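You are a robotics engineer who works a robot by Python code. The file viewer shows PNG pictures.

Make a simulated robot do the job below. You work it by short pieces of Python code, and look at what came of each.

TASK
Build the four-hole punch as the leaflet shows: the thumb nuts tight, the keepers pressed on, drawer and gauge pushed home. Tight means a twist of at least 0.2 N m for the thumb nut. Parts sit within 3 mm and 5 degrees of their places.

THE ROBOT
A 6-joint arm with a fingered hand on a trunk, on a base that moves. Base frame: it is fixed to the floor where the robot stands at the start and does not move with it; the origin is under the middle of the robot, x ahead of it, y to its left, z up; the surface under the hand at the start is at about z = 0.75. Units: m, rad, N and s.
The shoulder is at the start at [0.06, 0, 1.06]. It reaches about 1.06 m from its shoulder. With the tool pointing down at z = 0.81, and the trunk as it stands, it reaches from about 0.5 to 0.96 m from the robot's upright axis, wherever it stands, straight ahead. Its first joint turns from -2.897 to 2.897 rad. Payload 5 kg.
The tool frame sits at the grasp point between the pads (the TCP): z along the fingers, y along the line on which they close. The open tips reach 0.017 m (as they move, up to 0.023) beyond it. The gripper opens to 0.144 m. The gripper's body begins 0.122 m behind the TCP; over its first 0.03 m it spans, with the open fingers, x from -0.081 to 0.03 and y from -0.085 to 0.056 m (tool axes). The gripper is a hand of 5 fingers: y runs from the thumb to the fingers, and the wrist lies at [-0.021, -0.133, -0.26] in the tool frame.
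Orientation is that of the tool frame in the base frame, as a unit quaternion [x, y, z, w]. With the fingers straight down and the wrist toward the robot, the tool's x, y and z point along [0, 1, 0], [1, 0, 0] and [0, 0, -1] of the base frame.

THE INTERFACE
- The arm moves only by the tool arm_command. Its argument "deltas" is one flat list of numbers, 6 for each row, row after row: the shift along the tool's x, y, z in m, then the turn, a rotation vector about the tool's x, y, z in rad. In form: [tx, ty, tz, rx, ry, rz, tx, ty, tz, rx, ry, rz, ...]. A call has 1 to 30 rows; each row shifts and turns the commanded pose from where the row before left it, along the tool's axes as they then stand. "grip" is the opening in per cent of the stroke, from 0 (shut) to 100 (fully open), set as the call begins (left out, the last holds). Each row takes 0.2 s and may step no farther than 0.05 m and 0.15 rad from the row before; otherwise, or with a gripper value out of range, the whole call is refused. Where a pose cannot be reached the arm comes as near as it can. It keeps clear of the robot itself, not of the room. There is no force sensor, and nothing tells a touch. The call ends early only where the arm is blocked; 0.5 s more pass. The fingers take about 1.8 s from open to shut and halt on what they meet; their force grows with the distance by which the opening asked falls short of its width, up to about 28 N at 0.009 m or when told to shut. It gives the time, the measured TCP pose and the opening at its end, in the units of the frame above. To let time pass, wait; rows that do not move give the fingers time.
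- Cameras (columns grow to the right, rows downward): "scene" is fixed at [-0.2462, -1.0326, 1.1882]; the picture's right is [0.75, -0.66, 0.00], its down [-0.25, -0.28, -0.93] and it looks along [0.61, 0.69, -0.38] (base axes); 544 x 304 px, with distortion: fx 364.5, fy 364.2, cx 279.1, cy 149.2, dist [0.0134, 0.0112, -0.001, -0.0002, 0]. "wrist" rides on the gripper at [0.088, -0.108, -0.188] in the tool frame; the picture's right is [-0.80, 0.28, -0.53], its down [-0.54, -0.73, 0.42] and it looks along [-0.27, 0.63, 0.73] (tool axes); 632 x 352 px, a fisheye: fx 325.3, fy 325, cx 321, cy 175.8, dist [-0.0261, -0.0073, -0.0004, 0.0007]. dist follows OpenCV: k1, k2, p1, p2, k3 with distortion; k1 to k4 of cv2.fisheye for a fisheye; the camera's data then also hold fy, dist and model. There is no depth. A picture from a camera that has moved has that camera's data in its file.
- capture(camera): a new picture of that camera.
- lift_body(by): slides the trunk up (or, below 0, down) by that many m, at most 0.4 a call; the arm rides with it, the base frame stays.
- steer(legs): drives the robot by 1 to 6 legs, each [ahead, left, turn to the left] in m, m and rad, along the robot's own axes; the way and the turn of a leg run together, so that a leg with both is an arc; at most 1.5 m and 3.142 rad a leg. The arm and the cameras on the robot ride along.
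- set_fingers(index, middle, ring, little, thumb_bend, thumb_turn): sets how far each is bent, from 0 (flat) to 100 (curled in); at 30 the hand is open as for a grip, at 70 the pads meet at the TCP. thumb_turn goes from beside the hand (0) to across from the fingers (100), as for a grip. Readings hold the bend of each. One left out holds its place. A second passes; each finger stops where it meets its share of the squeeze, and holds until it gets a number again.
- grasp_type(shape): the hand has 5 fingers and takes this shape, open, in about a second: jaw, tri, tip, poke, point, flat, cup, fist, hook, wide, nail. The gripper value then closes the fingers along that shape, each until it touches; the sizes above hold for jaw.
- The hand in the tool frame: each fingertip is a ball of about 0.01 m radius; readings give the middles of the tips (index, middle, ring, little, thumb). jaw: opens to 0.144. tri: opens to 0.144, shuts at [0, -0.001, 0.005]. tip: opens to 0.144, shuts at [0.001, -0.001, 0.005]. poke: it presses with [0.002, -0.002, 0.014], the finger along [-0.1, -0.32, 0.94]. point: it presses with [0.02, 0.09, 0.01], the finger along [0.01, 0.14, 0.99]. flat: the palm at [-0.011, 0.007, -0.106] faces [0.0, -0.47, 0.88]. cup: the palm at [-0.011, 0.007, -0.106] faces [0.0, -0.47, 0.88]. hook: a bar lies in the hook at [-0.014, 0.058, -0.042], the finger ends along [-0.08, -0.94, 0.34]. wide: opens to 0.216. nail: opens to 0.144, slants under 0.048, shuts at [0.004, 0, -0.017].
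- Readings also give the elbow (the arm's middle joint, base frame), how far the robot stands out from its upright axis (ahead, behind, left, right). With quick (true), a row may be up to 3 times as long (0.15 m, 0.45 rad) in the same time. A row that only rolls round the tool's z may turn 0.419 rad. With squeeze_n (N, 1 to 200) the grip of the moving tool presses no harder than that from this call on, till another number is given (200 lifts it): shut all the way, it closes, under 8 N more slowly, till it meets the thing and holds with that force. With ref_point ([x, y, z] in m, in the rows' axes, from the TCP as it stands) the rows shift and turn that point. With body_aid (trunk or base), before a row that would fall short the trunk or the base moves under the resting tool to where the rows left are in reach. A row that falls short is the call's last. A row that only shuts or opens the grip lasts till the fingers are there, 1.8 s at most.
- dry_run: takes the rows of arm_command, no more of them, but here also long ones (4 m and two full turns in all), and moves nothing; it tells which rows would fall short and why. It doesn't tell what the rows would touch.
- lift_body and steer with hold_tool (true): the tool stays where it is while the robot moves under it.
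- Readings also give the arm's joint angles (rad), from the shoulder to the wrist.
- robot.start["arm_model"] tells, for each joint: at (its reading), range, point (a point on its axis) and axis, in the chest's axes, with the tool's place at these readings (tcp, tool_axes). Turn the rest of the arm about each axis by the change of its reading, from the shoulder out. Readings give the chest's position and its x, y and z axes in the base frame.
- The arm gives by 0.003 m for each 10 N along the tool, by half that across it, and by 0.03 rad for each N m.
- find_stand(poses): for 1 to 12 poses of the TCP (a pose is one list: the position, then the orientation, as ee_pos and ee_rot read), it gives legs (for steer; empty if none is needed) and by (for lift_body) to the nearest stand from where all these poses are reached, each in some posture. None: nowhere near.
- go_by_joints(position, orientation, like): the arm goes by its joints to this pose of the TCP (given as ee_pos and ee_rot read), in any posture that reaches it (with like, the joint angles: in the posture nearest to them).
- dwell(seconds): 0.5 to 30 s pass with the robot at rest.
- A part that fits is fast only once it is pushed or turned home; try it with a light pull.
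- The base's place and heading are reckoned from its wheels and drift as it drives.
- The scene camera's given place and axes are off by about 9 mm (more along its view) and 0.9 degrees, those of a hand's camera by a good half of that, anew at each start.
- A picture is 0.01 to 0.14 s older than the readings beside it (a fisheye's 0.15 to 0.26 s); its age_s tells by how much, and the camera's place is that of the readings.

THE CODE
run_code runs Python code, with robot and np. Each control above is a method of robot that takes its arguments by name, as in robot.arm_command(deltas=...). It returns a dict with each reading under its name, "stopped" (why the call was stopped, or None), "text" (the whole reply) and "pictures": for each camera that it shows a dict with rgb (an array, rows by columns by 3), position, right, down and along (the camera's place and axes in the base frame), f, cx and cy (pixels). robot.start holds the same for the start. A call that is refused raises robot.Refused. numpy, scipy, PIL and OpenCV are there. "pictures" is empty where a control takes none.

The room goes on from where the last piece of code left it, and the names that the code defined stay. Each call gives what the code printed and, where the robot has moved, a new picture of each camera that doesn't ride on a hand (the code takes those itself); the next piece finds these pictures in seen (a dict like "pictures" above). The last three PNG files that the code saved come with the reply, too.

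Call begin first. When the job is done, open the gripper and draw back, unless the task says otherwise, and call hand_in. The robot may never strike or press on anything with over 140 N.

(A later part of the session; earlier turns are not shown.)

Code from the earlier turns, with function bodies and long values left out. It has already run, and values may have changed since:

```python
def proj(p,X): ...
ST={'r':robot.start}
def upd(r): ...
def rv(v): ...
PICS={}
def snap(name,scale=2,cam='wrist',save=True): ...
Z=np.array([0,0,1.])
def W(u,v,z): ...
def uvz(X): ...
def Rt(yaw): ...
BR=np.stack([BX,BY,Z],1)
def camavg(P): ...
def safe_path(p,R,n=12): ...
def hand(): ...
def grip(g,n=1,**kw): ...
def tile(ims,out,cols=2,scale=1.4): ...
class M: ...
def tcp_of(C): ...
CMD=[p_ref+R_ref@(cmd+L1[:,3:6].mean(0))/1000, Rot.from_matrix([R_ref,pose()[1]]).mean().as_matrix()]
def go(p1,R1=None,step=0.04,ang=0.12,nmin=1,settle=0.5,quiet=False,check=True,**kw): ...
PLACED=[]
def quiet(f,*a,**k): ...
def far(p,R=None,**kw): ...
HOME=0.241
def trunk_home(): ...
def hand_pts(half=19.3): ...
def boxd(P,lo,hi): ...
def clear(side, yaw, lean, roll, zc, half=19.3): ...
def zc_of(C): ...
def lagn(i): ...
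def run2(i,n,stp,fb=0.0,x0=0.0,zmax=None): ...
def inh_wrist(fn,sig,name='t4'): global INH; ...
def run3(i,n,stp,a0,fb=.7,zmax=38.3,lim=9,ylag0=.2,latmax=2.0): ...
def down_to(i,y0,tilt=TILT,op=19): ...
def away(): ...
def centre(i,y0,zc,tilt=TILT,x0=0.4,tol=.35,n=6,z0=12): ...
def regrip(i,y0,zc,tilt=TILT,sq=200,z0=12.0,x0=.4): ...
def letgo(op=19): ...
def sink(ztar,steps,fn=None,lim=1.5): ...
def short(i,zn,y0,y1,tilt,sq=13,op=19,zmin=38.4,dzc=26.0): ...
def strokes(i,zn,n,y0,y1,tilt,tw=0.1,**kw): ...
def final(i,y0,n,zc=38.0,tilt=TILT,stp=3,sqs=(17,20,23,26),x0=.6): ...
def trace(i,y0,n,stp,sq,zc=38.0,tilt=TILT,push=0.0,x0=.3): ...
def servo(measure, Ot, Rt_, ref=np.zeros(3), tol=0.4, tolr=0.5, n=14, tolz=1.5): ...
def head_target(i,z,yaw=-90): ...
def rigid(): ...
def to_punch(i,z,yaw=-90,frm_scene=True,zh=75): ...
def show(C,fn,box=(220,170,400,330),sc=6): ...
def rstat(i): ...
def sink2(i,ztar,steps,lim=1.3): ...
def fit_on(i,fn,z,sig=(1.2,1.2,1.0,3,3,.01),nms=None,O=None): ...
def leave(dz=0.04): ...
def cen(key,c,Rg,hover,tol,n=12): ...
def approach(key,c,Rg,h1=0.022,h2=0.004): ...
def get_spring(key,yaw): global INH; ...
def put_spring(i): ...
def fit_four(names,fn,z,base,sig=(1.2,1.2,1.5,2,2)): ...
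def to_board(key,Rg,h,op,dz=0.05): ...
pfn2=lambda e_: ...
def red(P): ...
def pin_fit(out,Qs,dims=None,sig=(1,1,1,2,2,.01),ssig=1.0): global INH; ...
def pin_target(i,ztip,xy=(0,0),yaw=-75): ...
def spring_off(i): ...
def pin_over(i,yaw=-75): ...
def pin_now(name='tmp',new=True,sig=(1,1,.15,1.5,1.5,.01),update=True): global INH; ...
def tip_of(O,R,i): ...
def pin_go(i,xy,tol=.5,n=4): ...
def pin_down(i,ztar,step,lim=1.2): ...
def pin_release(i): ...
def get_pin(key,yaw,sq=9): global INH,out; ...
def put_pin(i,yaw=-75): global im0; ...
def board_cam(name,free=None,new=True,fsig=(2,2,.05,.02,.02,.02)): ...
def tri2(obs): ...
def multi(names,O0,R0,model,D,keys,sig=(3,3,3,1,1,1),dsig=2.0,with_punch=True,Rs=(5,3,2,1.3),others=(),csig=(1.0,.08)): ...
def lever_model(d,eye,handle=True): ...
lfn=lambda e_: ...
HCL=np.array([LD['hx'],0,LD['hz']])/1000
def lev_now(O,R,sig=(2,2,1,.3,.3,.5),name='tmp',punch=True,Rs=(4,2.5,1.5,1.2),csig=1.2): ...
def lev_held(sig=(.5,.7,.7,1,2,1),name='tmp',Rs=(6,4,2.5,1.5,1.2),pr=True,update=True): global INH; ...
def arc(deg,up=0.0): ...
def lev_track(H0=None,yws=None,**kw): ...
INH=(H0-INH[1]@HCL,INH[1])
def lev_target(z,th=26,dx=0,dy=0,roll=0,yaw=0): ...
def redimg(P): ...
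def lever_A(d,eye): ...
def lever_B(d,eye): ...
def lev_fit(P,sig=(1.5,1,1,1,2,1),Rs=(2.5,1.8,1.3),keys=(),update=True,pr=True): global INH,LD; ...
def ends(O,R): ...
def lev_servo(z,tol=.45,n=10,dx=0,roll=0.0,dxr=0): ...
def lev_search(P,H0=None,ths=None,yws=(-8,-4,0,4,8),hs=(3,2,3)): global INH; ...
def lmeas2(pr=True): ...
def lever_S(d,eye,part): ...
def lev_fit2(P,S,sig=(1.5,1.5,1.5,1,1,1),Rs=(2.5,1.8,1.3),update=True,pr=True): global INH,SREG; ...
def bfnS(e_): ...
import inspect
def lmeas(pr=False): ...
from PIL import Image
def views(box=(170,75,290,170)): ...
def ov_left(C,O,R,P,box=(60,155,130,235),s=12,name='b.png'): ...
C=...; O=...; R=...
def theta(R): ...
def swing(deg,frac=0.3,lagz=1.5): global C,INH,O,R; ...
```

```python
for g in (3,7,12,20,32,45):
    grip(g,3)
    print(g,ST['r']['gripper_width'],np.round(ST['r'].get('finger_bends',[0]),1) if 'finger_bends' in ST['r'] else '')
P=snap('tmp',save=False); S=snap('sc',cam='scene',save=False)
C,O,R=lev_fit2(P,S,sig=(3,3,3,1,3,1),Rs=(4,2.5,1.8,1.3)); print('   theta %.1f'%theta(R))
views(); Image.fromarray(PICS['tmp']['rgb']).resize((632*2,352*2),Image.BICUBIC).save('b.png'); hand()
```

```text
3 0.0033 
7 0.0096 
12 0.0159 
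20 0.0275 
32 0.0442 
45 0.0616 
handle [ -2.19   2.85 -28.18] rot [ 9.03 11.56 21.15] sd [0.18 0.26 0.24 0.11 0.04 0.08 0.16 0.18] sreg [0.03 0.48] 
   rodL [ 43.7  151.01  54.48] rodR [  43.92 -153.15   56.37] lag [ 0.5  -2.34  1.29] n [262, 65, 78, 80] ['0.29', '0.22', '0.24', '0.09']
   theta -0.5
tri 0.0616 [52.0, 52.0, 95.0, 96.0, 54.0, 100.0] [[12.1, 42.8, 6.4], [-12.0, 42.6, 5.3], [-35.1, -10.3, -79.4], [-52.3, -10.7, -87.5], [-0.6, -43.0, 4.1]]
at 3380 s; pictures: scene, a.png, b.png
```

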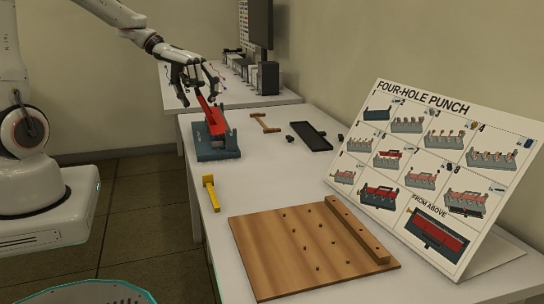

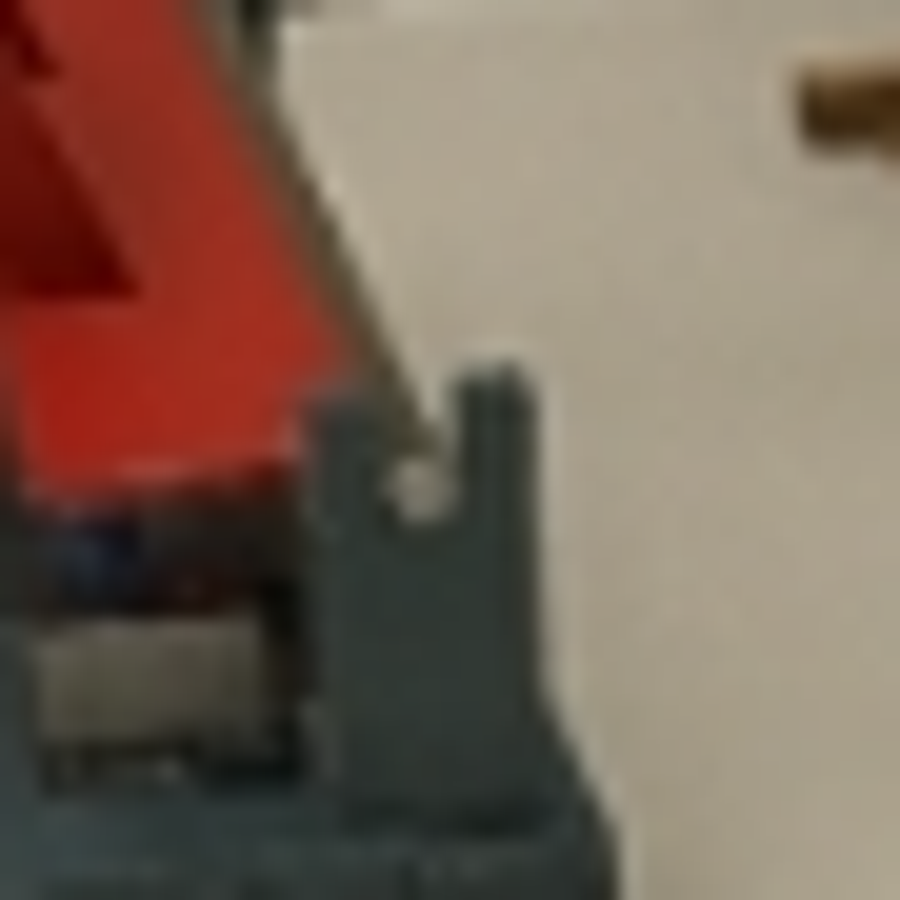

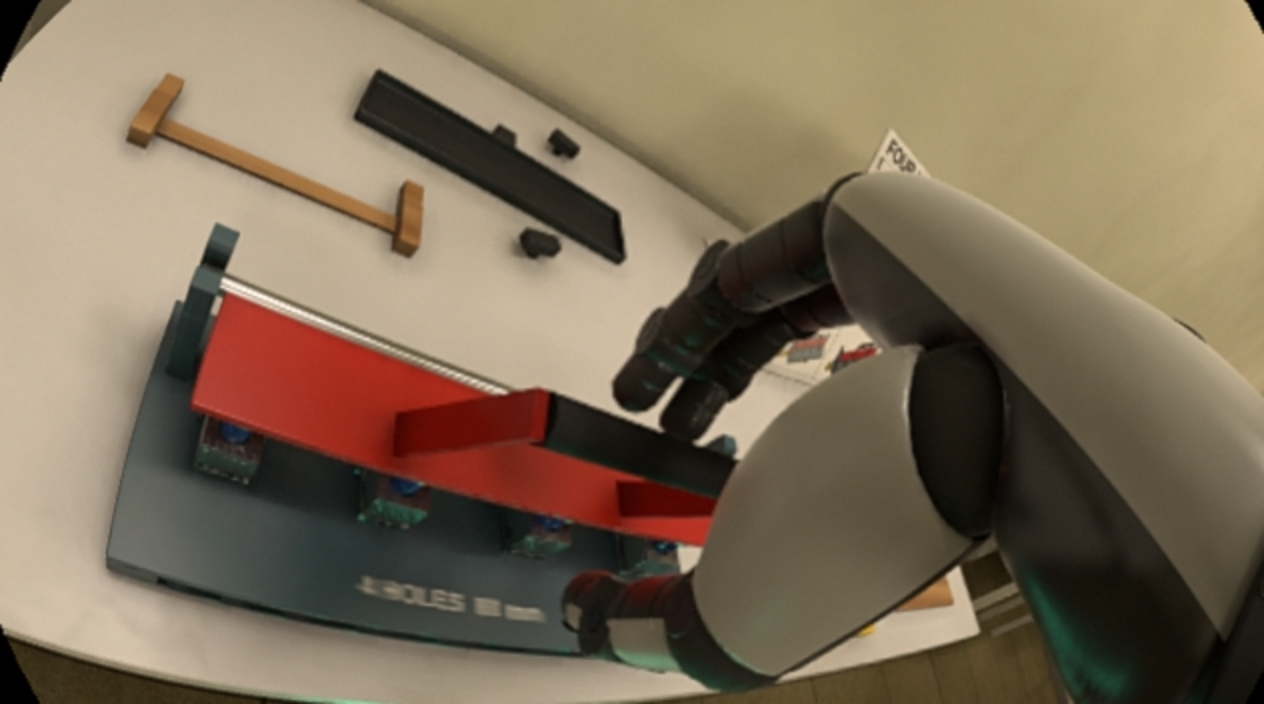

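```python
LEV=(O.copy(),R.copy())
go(CMD[0]-CMD[1][:,2]*0.075,step=.008,quiet=True)
print(uvz(CMD[0]),ST['r'].get('joint_angles'))
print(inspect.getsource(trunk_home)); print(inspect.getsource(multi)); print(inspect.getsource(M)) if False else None
P=snap('lp0')
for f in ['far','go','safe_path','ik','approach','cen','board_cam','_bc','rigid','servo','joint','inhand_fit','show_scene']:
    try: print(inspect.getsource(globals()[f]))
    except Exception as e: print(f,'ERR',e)
```

```text
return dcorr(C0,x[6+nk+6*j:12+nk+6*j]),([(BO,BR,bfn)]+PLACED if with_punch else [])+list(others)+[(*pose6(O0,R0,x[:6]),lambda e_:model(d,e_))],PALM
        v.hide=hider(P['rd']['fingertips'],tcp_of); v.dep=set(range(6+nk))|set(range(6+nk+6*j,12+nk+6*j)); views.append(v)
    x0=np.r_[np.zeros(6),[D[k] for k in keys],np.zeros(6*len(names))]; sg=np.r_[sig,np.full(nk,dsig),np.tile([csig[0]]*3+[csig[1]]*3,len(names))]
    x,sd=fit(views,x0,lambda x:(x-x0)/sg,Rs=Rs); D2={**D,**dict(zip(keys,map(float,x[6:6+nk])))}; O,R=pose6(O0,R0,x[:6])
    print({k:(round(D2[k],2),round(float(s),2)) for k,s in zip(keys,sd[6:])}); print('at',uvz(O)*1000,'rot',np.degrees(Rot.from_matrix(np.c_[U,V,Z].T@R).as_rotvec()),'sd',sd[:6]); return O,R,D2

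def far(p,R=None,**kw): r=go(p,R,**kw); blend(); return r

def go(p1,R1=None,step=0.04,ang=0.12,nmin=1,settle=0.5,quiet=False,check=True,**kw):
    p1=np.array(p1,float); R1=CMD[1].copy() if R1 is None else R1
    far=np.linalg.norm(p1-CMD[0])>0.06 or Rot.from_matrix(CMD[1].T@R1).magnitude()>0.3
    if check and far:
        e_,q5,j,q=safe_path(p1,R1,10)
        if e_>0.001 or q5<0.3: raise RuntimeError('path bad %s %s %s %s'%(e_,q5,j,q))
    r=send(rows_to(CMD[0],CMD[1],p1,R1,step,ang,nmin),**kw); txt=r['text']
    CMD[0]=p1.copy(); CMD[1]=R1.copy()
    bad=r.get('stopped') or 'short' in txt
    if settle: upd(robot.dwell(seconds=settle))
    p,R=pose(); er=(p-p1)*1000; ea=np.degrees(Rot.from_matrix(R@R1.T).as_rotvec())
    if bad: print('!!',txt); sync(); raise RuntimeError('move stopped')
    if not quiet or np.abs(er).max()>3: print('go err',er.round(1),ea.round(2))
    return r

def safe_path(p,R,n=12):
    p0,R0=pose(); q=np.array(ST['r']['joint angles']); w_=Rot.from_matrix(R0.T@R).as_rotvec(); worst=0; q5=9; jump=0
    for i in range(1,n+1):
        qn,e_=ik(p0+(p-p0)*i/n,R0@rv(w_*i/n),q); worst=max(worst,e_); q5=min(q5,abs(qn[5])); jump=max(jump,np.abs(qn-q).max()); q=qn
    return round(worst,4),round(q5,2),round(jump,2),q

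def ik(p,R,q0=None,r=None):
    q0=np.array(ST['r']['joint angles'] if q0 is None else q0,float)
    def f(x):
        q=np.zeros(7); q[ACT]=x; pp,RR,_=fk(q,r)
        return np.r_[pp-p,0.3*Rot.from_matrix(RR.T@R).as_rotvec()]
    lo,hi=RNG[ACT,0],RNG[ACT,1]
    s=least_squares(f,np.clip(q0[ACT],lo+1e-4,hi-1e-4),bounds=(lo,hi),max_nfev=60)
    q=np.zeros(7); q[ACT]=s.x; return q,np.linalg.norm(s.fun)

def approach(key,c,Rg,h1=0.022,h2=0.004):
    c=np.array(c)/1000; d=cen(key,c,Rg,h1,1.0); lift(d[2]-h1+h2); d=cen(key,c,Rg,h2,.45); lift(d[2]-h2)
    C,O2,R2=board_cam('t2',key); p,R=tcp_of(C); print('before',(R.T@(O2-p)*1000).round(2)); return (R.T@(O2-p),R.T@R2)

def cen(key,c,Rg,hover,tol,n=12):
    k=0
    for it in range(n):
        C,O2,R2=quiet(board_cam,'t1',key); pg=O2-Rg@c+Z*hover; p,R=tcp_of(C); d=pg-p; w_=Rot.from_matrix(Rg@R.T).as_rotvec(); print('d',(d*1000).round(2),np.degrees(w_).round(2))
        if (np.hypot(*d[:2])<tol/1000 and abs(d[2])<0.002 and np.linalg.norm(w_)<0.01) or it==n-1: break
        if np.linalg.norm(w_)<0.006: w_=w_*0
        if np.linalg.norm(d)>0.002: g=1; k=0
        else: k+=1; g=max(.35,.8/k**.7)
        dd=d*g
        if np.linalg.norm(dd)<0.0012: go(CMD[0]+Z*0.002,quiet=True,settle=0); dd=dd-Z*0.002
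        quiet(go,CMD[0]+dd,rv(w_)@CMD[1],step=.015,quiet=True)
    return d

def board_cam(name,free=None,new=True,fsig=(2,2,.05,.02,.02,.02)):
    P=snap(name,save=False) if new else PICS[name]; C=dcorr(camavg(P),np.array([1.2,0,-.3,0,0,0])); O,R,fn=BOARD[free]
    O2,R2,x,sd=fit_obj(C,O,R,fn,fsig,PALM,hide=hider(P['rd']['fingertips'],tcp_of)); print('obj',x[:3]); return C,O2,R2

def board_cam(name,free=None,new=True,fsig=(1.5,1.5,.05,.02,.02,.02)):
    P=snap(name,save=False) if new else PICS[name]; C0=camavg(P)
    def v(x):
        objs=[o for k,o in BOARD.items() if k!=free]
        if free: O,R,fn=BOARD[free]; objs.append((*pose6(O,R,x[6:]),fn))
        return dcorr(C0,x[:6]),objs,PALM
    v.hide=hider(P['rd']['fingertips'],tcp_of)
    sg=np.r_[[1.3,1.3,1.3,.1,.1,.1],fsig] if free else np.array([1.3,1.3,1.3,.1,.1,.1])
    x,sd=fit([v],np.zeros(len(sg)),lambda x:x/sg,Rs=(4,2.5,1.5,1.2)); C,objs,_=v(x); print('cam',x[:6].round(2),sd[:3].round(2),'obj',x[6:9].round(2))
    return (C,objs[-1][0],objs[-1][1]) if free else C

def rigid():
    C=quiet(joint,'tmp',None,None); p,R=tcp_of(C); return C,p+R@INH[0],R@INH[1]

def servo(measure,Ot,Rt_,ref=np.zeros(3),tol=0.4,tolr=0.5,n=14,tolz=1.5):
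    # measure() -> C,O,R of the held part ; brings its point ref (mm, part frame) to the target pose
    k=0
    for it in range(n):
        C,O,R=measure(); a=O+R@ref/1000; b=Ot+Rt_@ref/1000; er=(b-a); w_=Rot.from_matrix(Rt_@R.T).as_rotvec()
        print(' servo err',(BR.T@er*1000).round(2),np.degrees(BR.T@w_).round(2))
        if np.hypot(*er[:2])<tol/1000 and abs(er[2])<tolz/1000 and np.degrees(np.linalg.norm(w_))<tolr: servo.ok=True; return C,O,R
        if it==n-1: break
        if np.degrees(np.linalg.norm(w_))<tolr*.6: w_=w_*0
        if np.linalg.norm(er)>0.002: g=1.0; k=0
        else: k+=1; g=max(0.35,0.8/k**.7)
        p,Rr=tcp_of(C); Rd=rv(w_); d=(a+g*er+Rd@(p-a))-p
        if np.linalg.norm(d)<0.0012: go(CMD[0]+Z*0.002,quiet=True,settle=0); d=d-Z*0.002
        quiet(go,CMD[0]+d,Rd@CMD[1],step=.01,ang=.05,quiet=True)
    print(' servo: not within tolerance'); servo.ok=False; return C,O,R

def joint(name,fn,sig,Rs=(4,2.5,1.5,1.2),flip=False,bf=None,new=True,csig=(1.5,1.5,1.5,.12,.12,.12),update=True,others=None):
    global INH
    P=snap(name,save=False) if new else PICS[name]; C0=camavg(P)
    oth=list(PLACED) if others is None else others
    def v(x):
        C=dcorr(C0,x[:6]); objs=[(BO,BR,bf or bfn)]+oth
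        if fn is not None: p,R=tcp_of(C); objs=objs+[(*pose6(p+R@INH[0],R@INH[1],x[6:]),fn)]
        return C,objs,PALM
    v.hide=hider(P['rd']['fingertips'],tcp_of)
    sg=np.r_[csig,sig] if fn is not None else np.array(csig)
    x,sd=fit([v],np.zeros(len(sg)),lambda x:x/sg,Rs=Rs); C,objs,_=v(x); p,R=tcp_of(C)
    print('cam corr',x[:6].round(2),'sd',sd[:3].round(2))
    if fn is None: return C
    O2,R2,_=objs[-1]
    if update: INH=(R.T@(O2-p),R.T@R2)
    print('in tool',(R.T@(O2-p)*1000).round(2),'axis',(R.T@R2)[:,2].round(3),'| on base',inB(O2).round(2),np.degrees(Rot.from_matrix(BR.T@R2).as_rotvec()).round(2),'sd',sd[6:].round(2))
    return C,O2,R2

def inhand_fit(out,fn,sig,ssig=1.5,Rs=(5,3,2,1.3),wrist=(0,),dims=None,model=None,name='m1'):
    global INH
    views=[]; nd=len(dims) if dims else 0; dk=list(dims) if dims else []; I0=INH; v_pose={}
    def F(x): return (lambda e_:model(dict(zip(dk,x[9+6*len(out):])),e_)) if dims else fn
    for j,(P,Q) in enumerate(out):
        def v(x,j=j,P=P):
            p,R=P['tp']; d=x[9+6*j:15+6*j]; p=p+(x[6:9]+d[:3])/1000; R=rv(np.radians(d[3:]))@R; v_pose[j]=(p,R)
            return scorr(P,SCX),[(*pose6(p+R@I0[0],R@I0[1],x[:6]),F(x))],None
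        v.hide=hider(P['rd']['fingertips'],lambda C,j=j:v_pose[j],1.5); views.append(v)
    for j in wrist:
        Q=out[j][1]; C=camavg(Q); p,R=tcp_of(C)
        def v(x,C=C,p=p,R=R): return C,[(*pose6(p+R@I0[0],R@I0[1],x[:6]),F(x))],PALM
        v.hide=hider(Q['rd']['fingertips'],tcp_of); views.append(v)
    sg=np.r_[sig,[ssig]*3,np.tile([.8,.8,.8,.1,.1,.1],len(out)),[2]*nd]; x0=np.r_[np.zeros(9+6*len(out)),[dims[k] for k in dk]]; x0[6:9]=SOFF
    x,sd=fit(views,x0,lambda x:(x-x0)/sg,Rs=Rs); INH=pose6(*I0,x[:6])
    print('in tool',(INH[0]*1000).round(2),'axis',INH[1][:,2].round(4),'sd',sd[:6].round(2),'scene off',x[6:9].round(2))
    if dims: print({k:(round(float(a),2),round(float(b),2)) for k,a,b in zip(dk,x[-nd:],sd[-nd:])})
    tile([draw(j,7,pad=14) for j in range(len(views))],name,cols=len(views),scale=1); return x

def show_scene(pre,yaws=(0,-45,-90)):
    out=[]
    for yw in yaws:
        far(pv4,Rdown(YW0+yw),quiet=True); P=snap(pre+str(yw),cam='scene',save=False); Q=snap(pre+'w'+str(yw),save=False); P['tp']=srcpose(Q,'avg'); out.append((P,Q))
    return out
at 3383 s; pictures: scene, lp0.png
```

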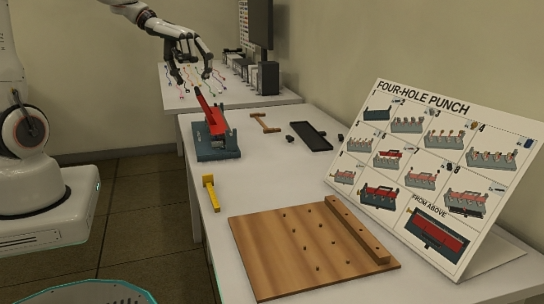

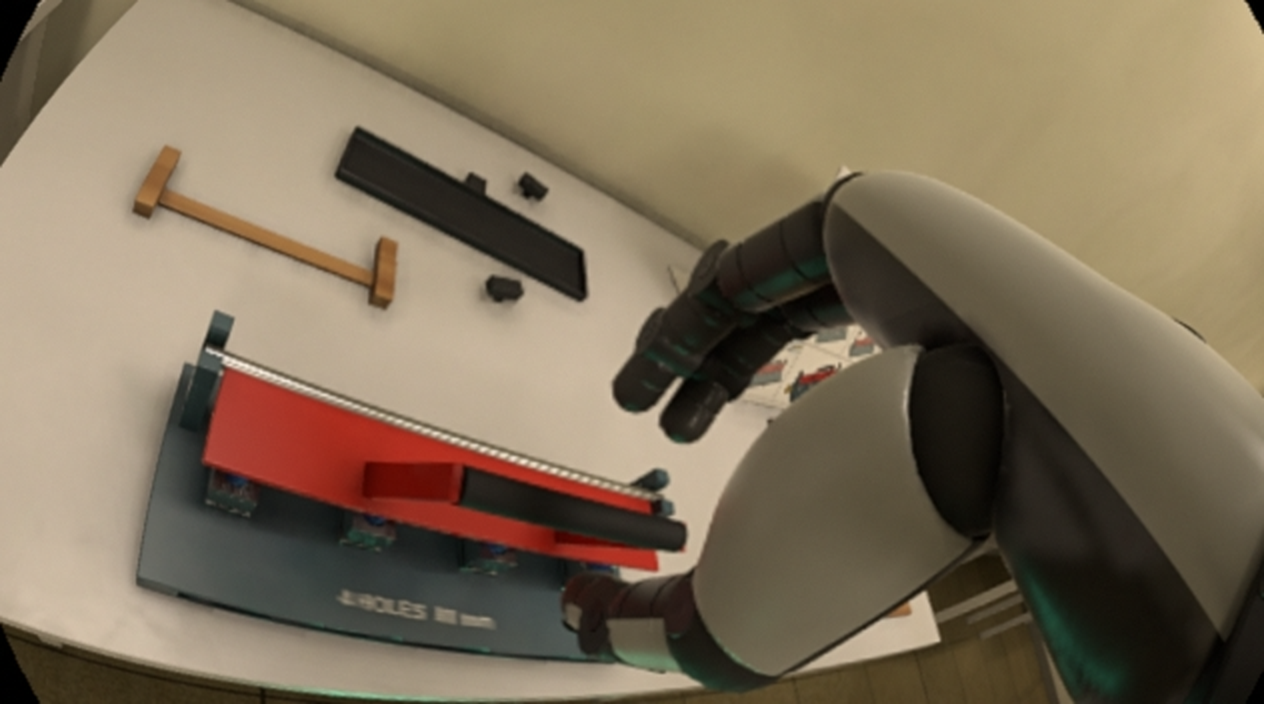

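```python
print(list(PICS.keys())); print(uvz(CMD[0]),ST['r']['joint angles'],HOME if 'HOME' in globals() else None)
import os; print(sorted(os.listdir('.'))[:200])
```

```text
['a1', 'a2', 'a3', 'L0', 'L1', 'L2', 'b100', 'b150', 'b3', 'b4', 'p1', 'p3', 'p8', 'p4', 'p7', 'p5', 'p6', 'c0', 'c1', 'c2', 'c3', 'c4', 'c5', 'c6', 'c7', 'c8', 'c9', 'c10', 'c11', 'c12', 'c13', 'c14', 'c15', 'c16', 'c17', 'c18', 'c19', 'c20', 'c21', 'd3', 'd2', 'd1', 'tmp', 'hand_tri30', 'hand_tri17', 'hand_tip30', 'hand_tip17', 'hs18', 'hs108', 't0', 't1', 't2', 'hs_a', 'hs_b', 't3', 't4', 't5', 't6', 't7', 'y-90', 'y-60', 'y-30', 'y0', 'y30', 'y60', 'n0', 'nw0', 'n-45', 'nw-45', 'n-90', 'nw-90', 'tq1', 'tq2', 'tq', 'ph', 'n20', 'n2w0', 'n2-45', 'n2w-45', 'n30', 'n3w0', 'n3-45', 'n3w-45', 'hv0', 'hv1', 'hv2', 'hv3', 'hv4', 'hv5', 's30', 's3w0', 's3-30', 's3w-30', 's3-45', 's3w-45', 'sa', 'sb', 's3-90', 's3w-90', 'pw', 'pw2', 'lv0', 'lv1', 'lv2', 'lv3', 'lv4', 'lv5', 'lw3', 'ls', 'lx0', 'lx1', 'lx2', 'lx0r', 'lx1r', 'lx2r', 'sc', 'lp0']
[0.3  0.13 0.97] [-0.958, 0.007, 0.0, 1.892, -1.389, 1.56, 1.176] 0.241
['.link', '.mark', '.new', '.shown', 'L0.png', 'L1.png', 'L2.png', 'a.png', 'a1.png', 'a2.png', 'a3.png', 'b.png', 'b100.png', 'b150.png', 'b3.png', 'b4.png', 'd1.png', 'd2.png', 'd3.png', 'lp0.png', 'm.png', 'm0.png', 'm1.png', 'm2.png', 'm3.png', 'now.json', 'p1.png', 'p3.png', 'pics', 'printed.txt', 'r1.png', 'r2.png', 's.png', 't0.png', 't1.png', 't5.png', 't6.png', 'w.png']
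at 3383 s; pictures: none, as the robot has not moved
```

```python
tile([PICS[n]['rgb'] for n in ('p7','p8','p6','b150')],'a',cols=2,scale=1.5)
```

```text
at 3383 s; pictures: a.png
```

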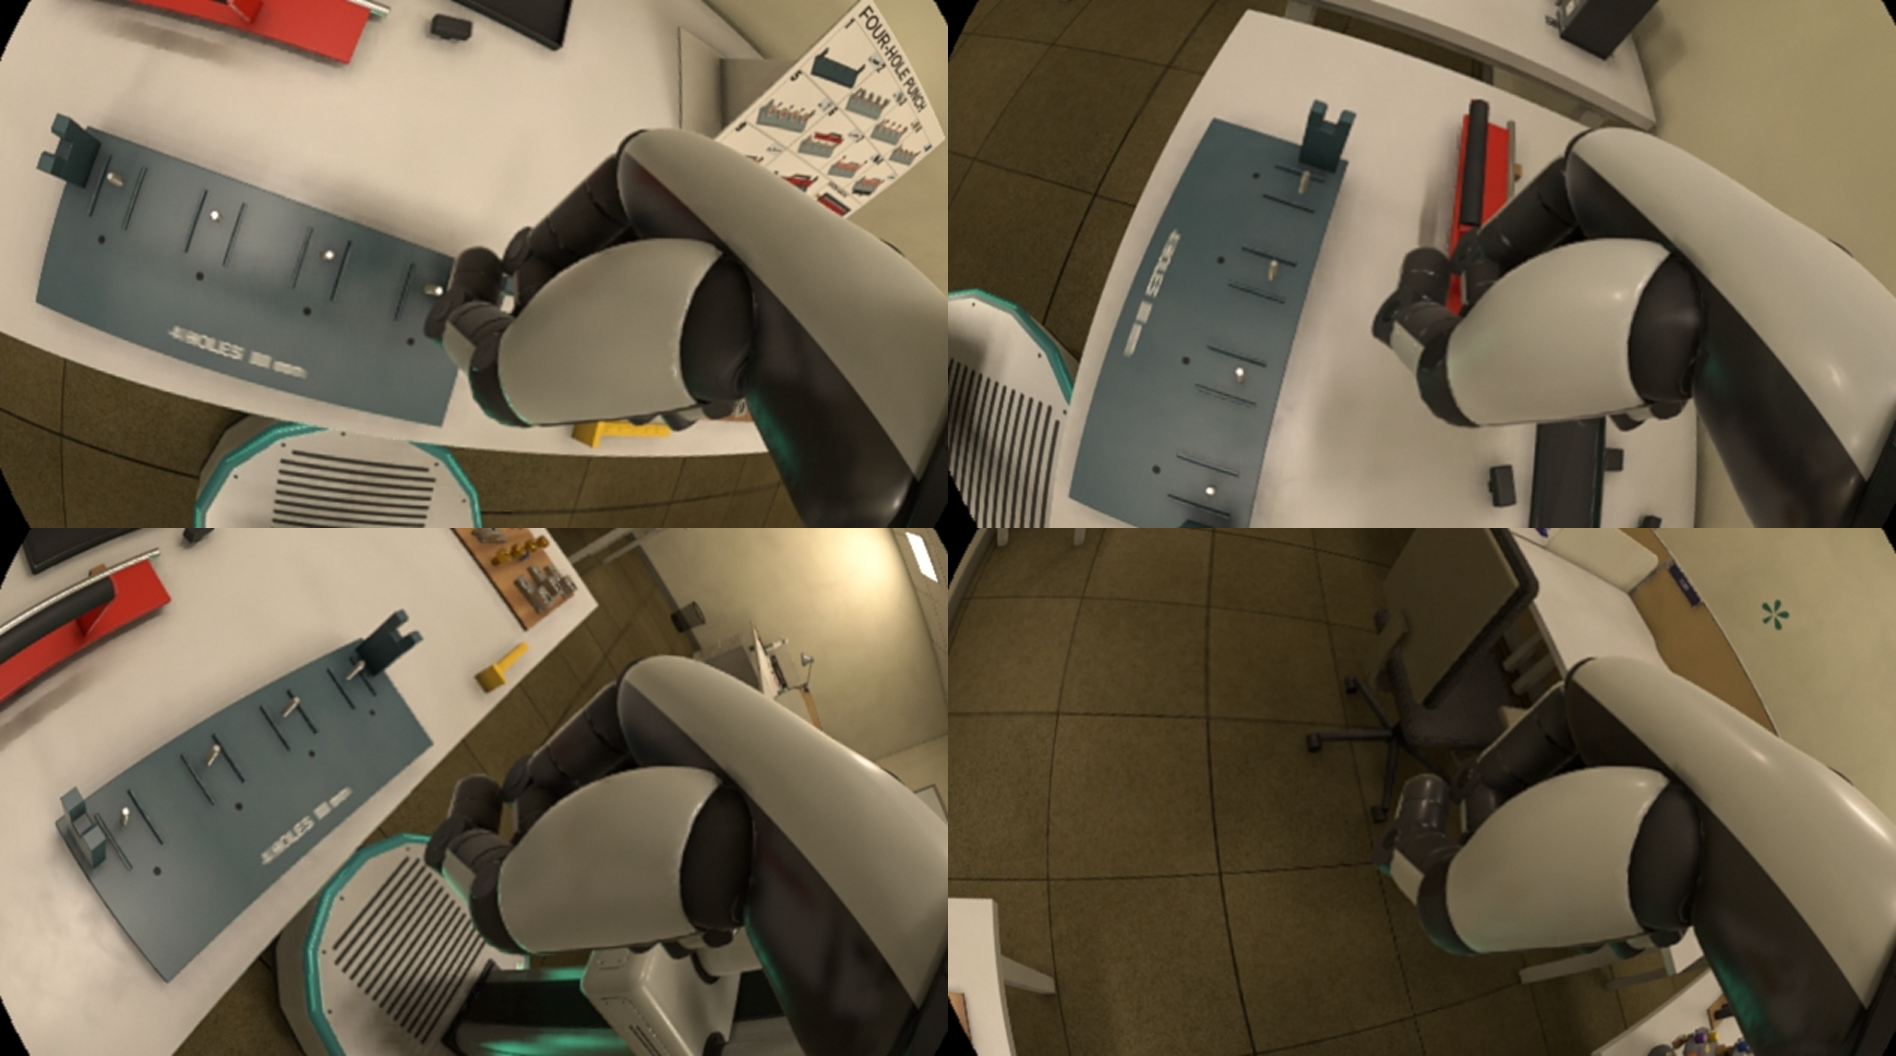

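```python
tile([PICS[n]['rgb'] for n in ('L0','L1','L2','lx0')],'a',cols=2,scale=1.5)
```

```text
at 3383 s; pictures: a.png
```

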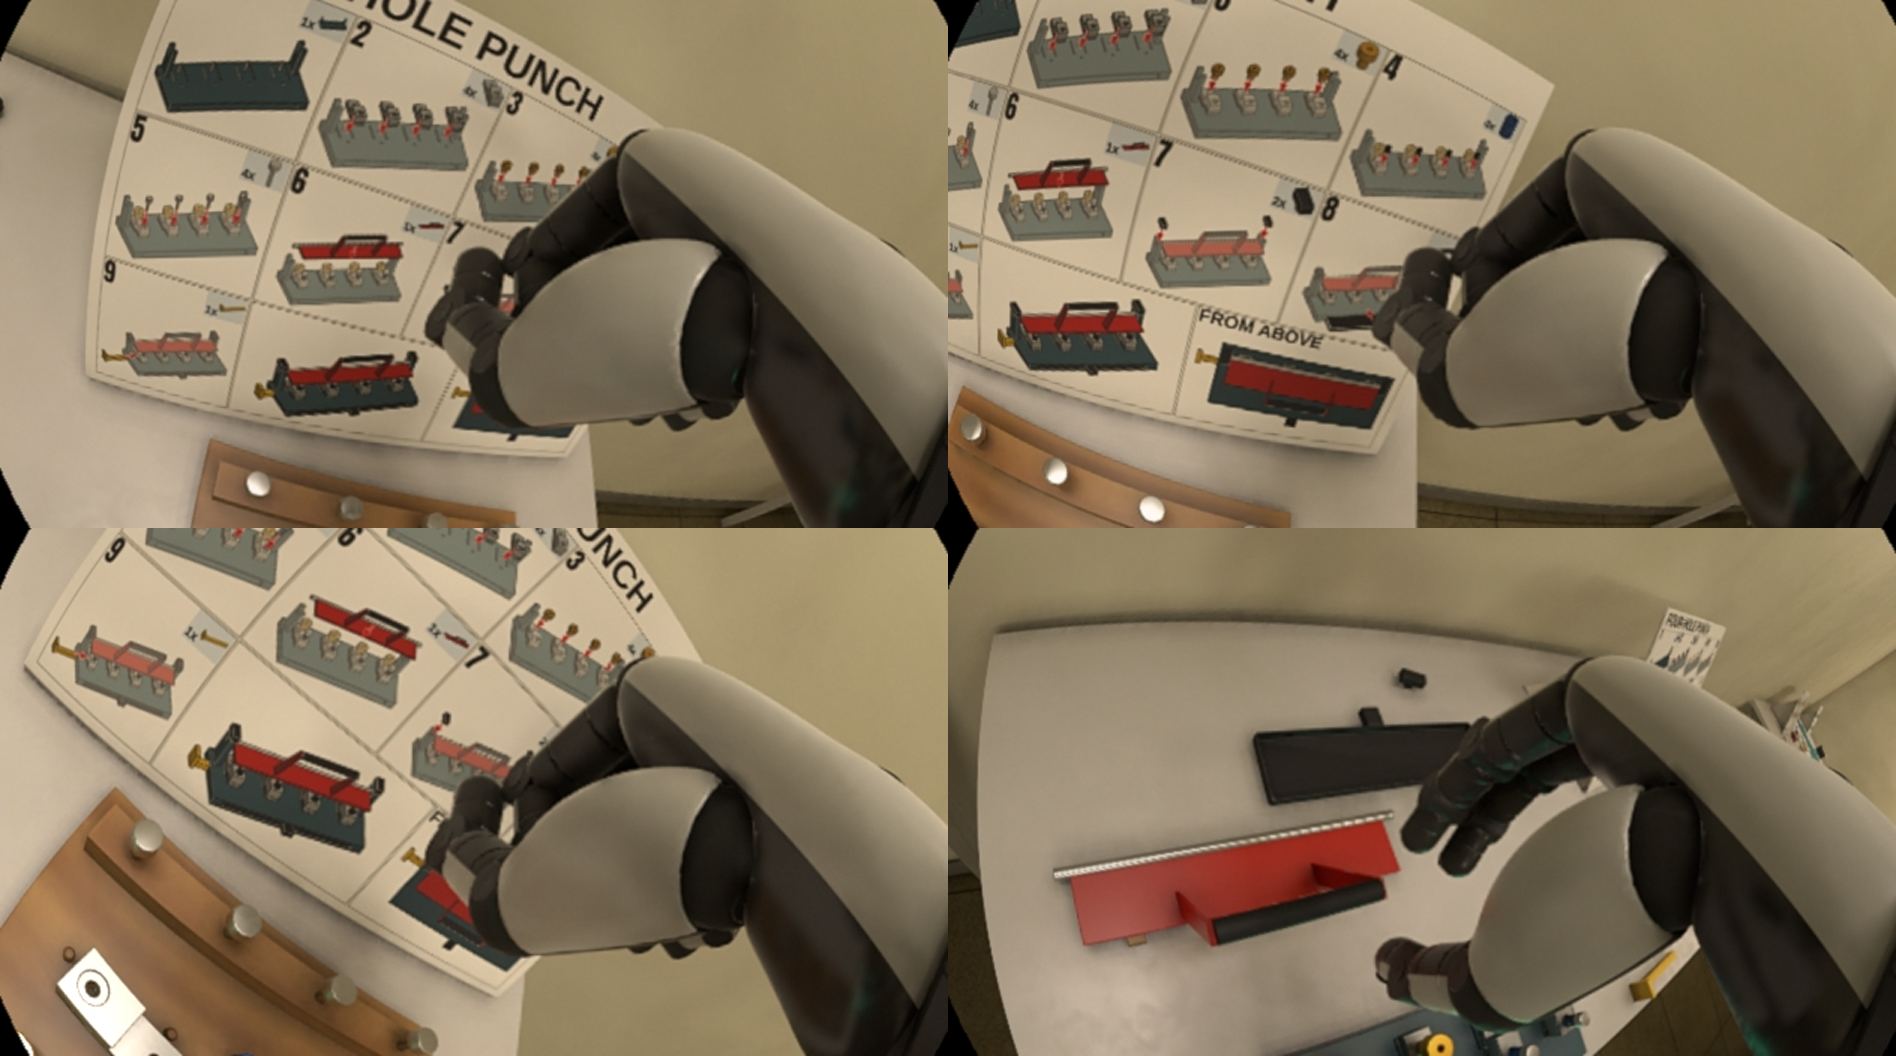

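```python
im=PICS['L1']['rgb']
def zc(im,box,s,g=.8):
    a=np.asarray(Image.fromarray(im[box[1]:box[3],box[0]:box[2]]).resize(((box[2]-box[0])*s,(box[3]-box[1])*s),Image.LANCZOS)); return (255*(a/255.)**g).astype(np.uint8)
tile([zc(im,(125,110,260,200),7),zc(im,(20,185,155,275),7),zc(im,(160,205,305,300),6),zc(PICS['L2']['rgb'],(120,115,265,225),6)],'a',cols=2,scale=1)
```

```text
at 3383 s; pictures: a.png
```

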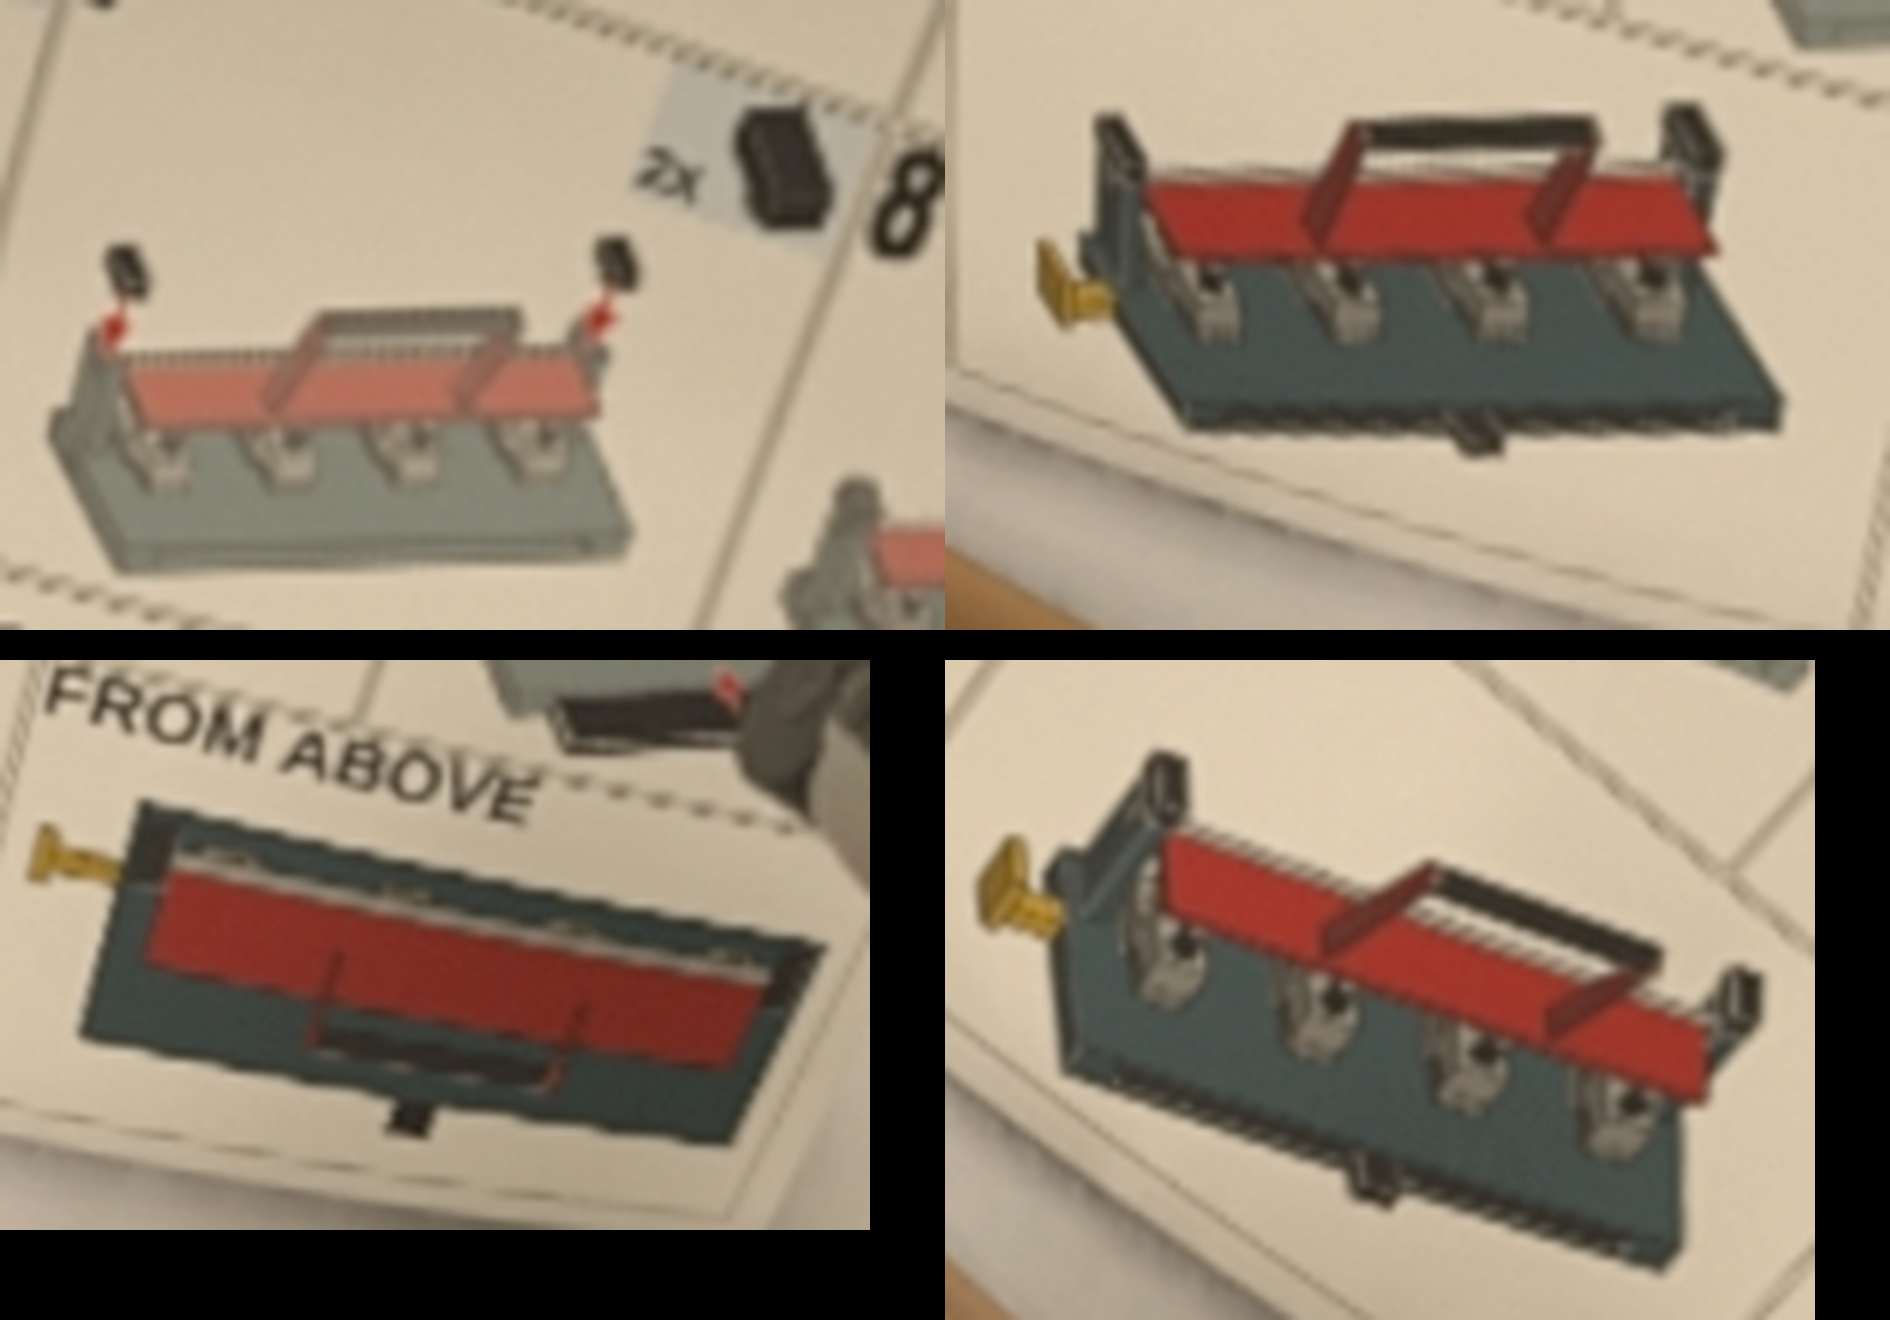

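```python
PLACED.append((LEV[0],LEV[1],lfn))
go(CMD[0]+Z*0.04,quiet=True); upd(robot.grasp_type(shape='tip')); grip(25,2); trunk_home()
far(W(0.50,0.02,1.0),Rt(0),quiet=True)
P=snap('k0',save=False)
names=[]
for i,(u,v,z,yw) in enumerate([(0.57,-0.03,0.83,0),(0.55,0.0,0.83,-45),(0.60,-0.03,0.83,45),(0.68,-0.03,0.84,0)]):
    print(safe_path(W(u,v,z),Rt(yw),8)[:3])
    far(W(u,v,z),Rt(yw),quiet=True); snap('kv%d'%i,save=False)
tile([PICS['kv%d'%i]['rgb'] for i in range(4)],'a',cols=2,scale=1.5)
```

```text
(np.float64(0.0), np.float64(0.54), np.float64(0.06))
go err [-0.4  2.2  3.2] [ 0.06 -0.1   0.4 ]
(np.float64(0.0), np.float64(0.58), np.float64(0.24))
(np.float64(0.0), np.float64(0.55), np.float64(0.49))
(np.float64(0.0), np.float64(0.72), np.float64(0.19))
at 3402 s; pictures: scene, a.png
```

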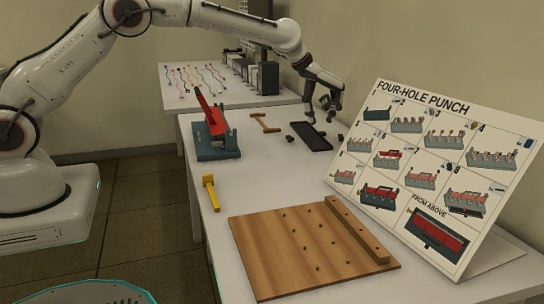

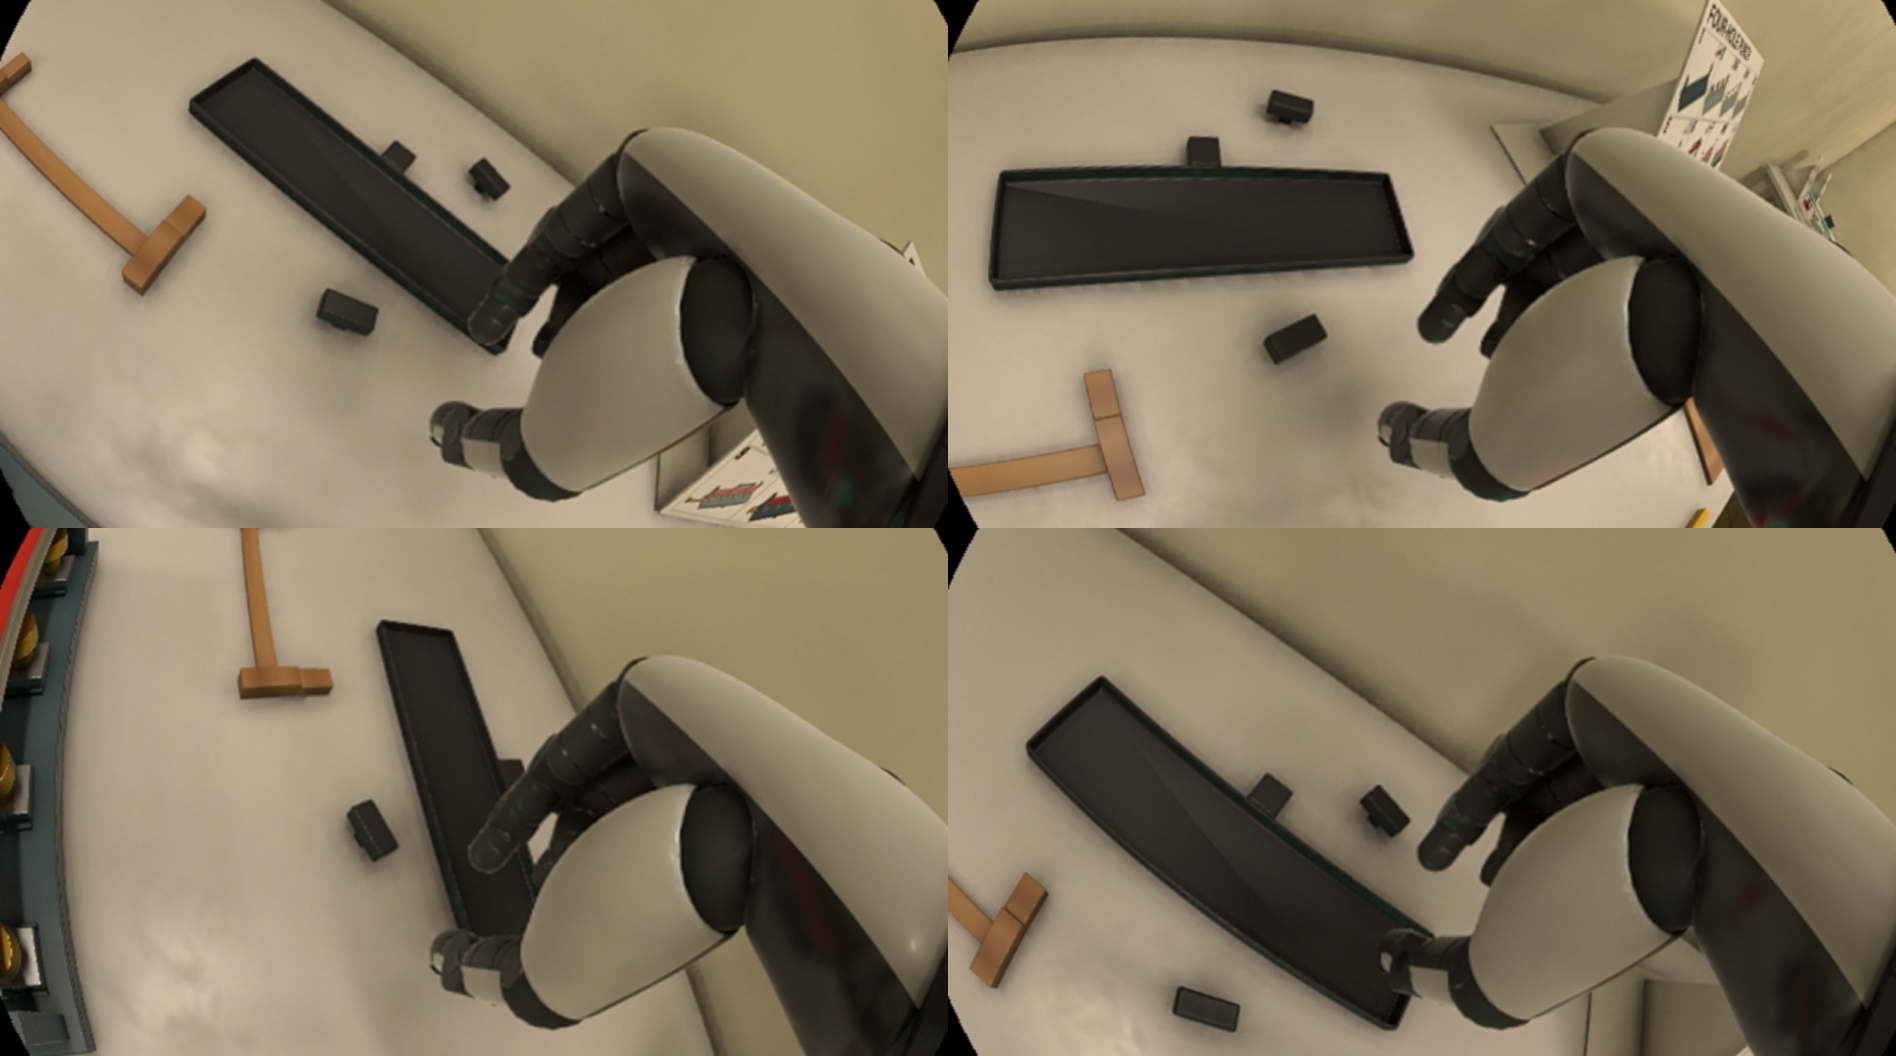

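```python
KA,e1=tri2([('kv0',(231,206)),('kv1',(231,225)),('kv2',(248,201)),('kv3',(172,320))]); KB,e2=tri2([('kv0',(326,118)),('kv1',(228,70)),('kv3',(291,187))])
print(uvz(KA),e1,uvz(KB),e2)
def crop_at(nm,X,h=26,s=9,g=.55):
    P=PICS[nm]; uv=proj(camavg(P),X)[0]; x,y=np.round(uv).astype(int); im=np.pad(P['rgb'],((h,h),(h,h),(0,0)))
    return zc(im,(x,y,x+2*h,y+2*h),s,g)
tile([crop_at(n,KA) for n in ('kv0','kv1','kv2','kv3')]+[crop_at(n,KB) for n in ('kv0','kv1','kv3','k0')]+[crop_at(n,KA) for n in ('lv0','lv1','lv2','lv3')],'a',cols=4,scale=1)
```

```text
[0.59 0.03 0.77] [1.7, 1.0, 1.0, 0.2] [ 0.76 -0.01  0.77] [0.2, 0.5, 0.6]
at 3402 s; pictures: a.png
```

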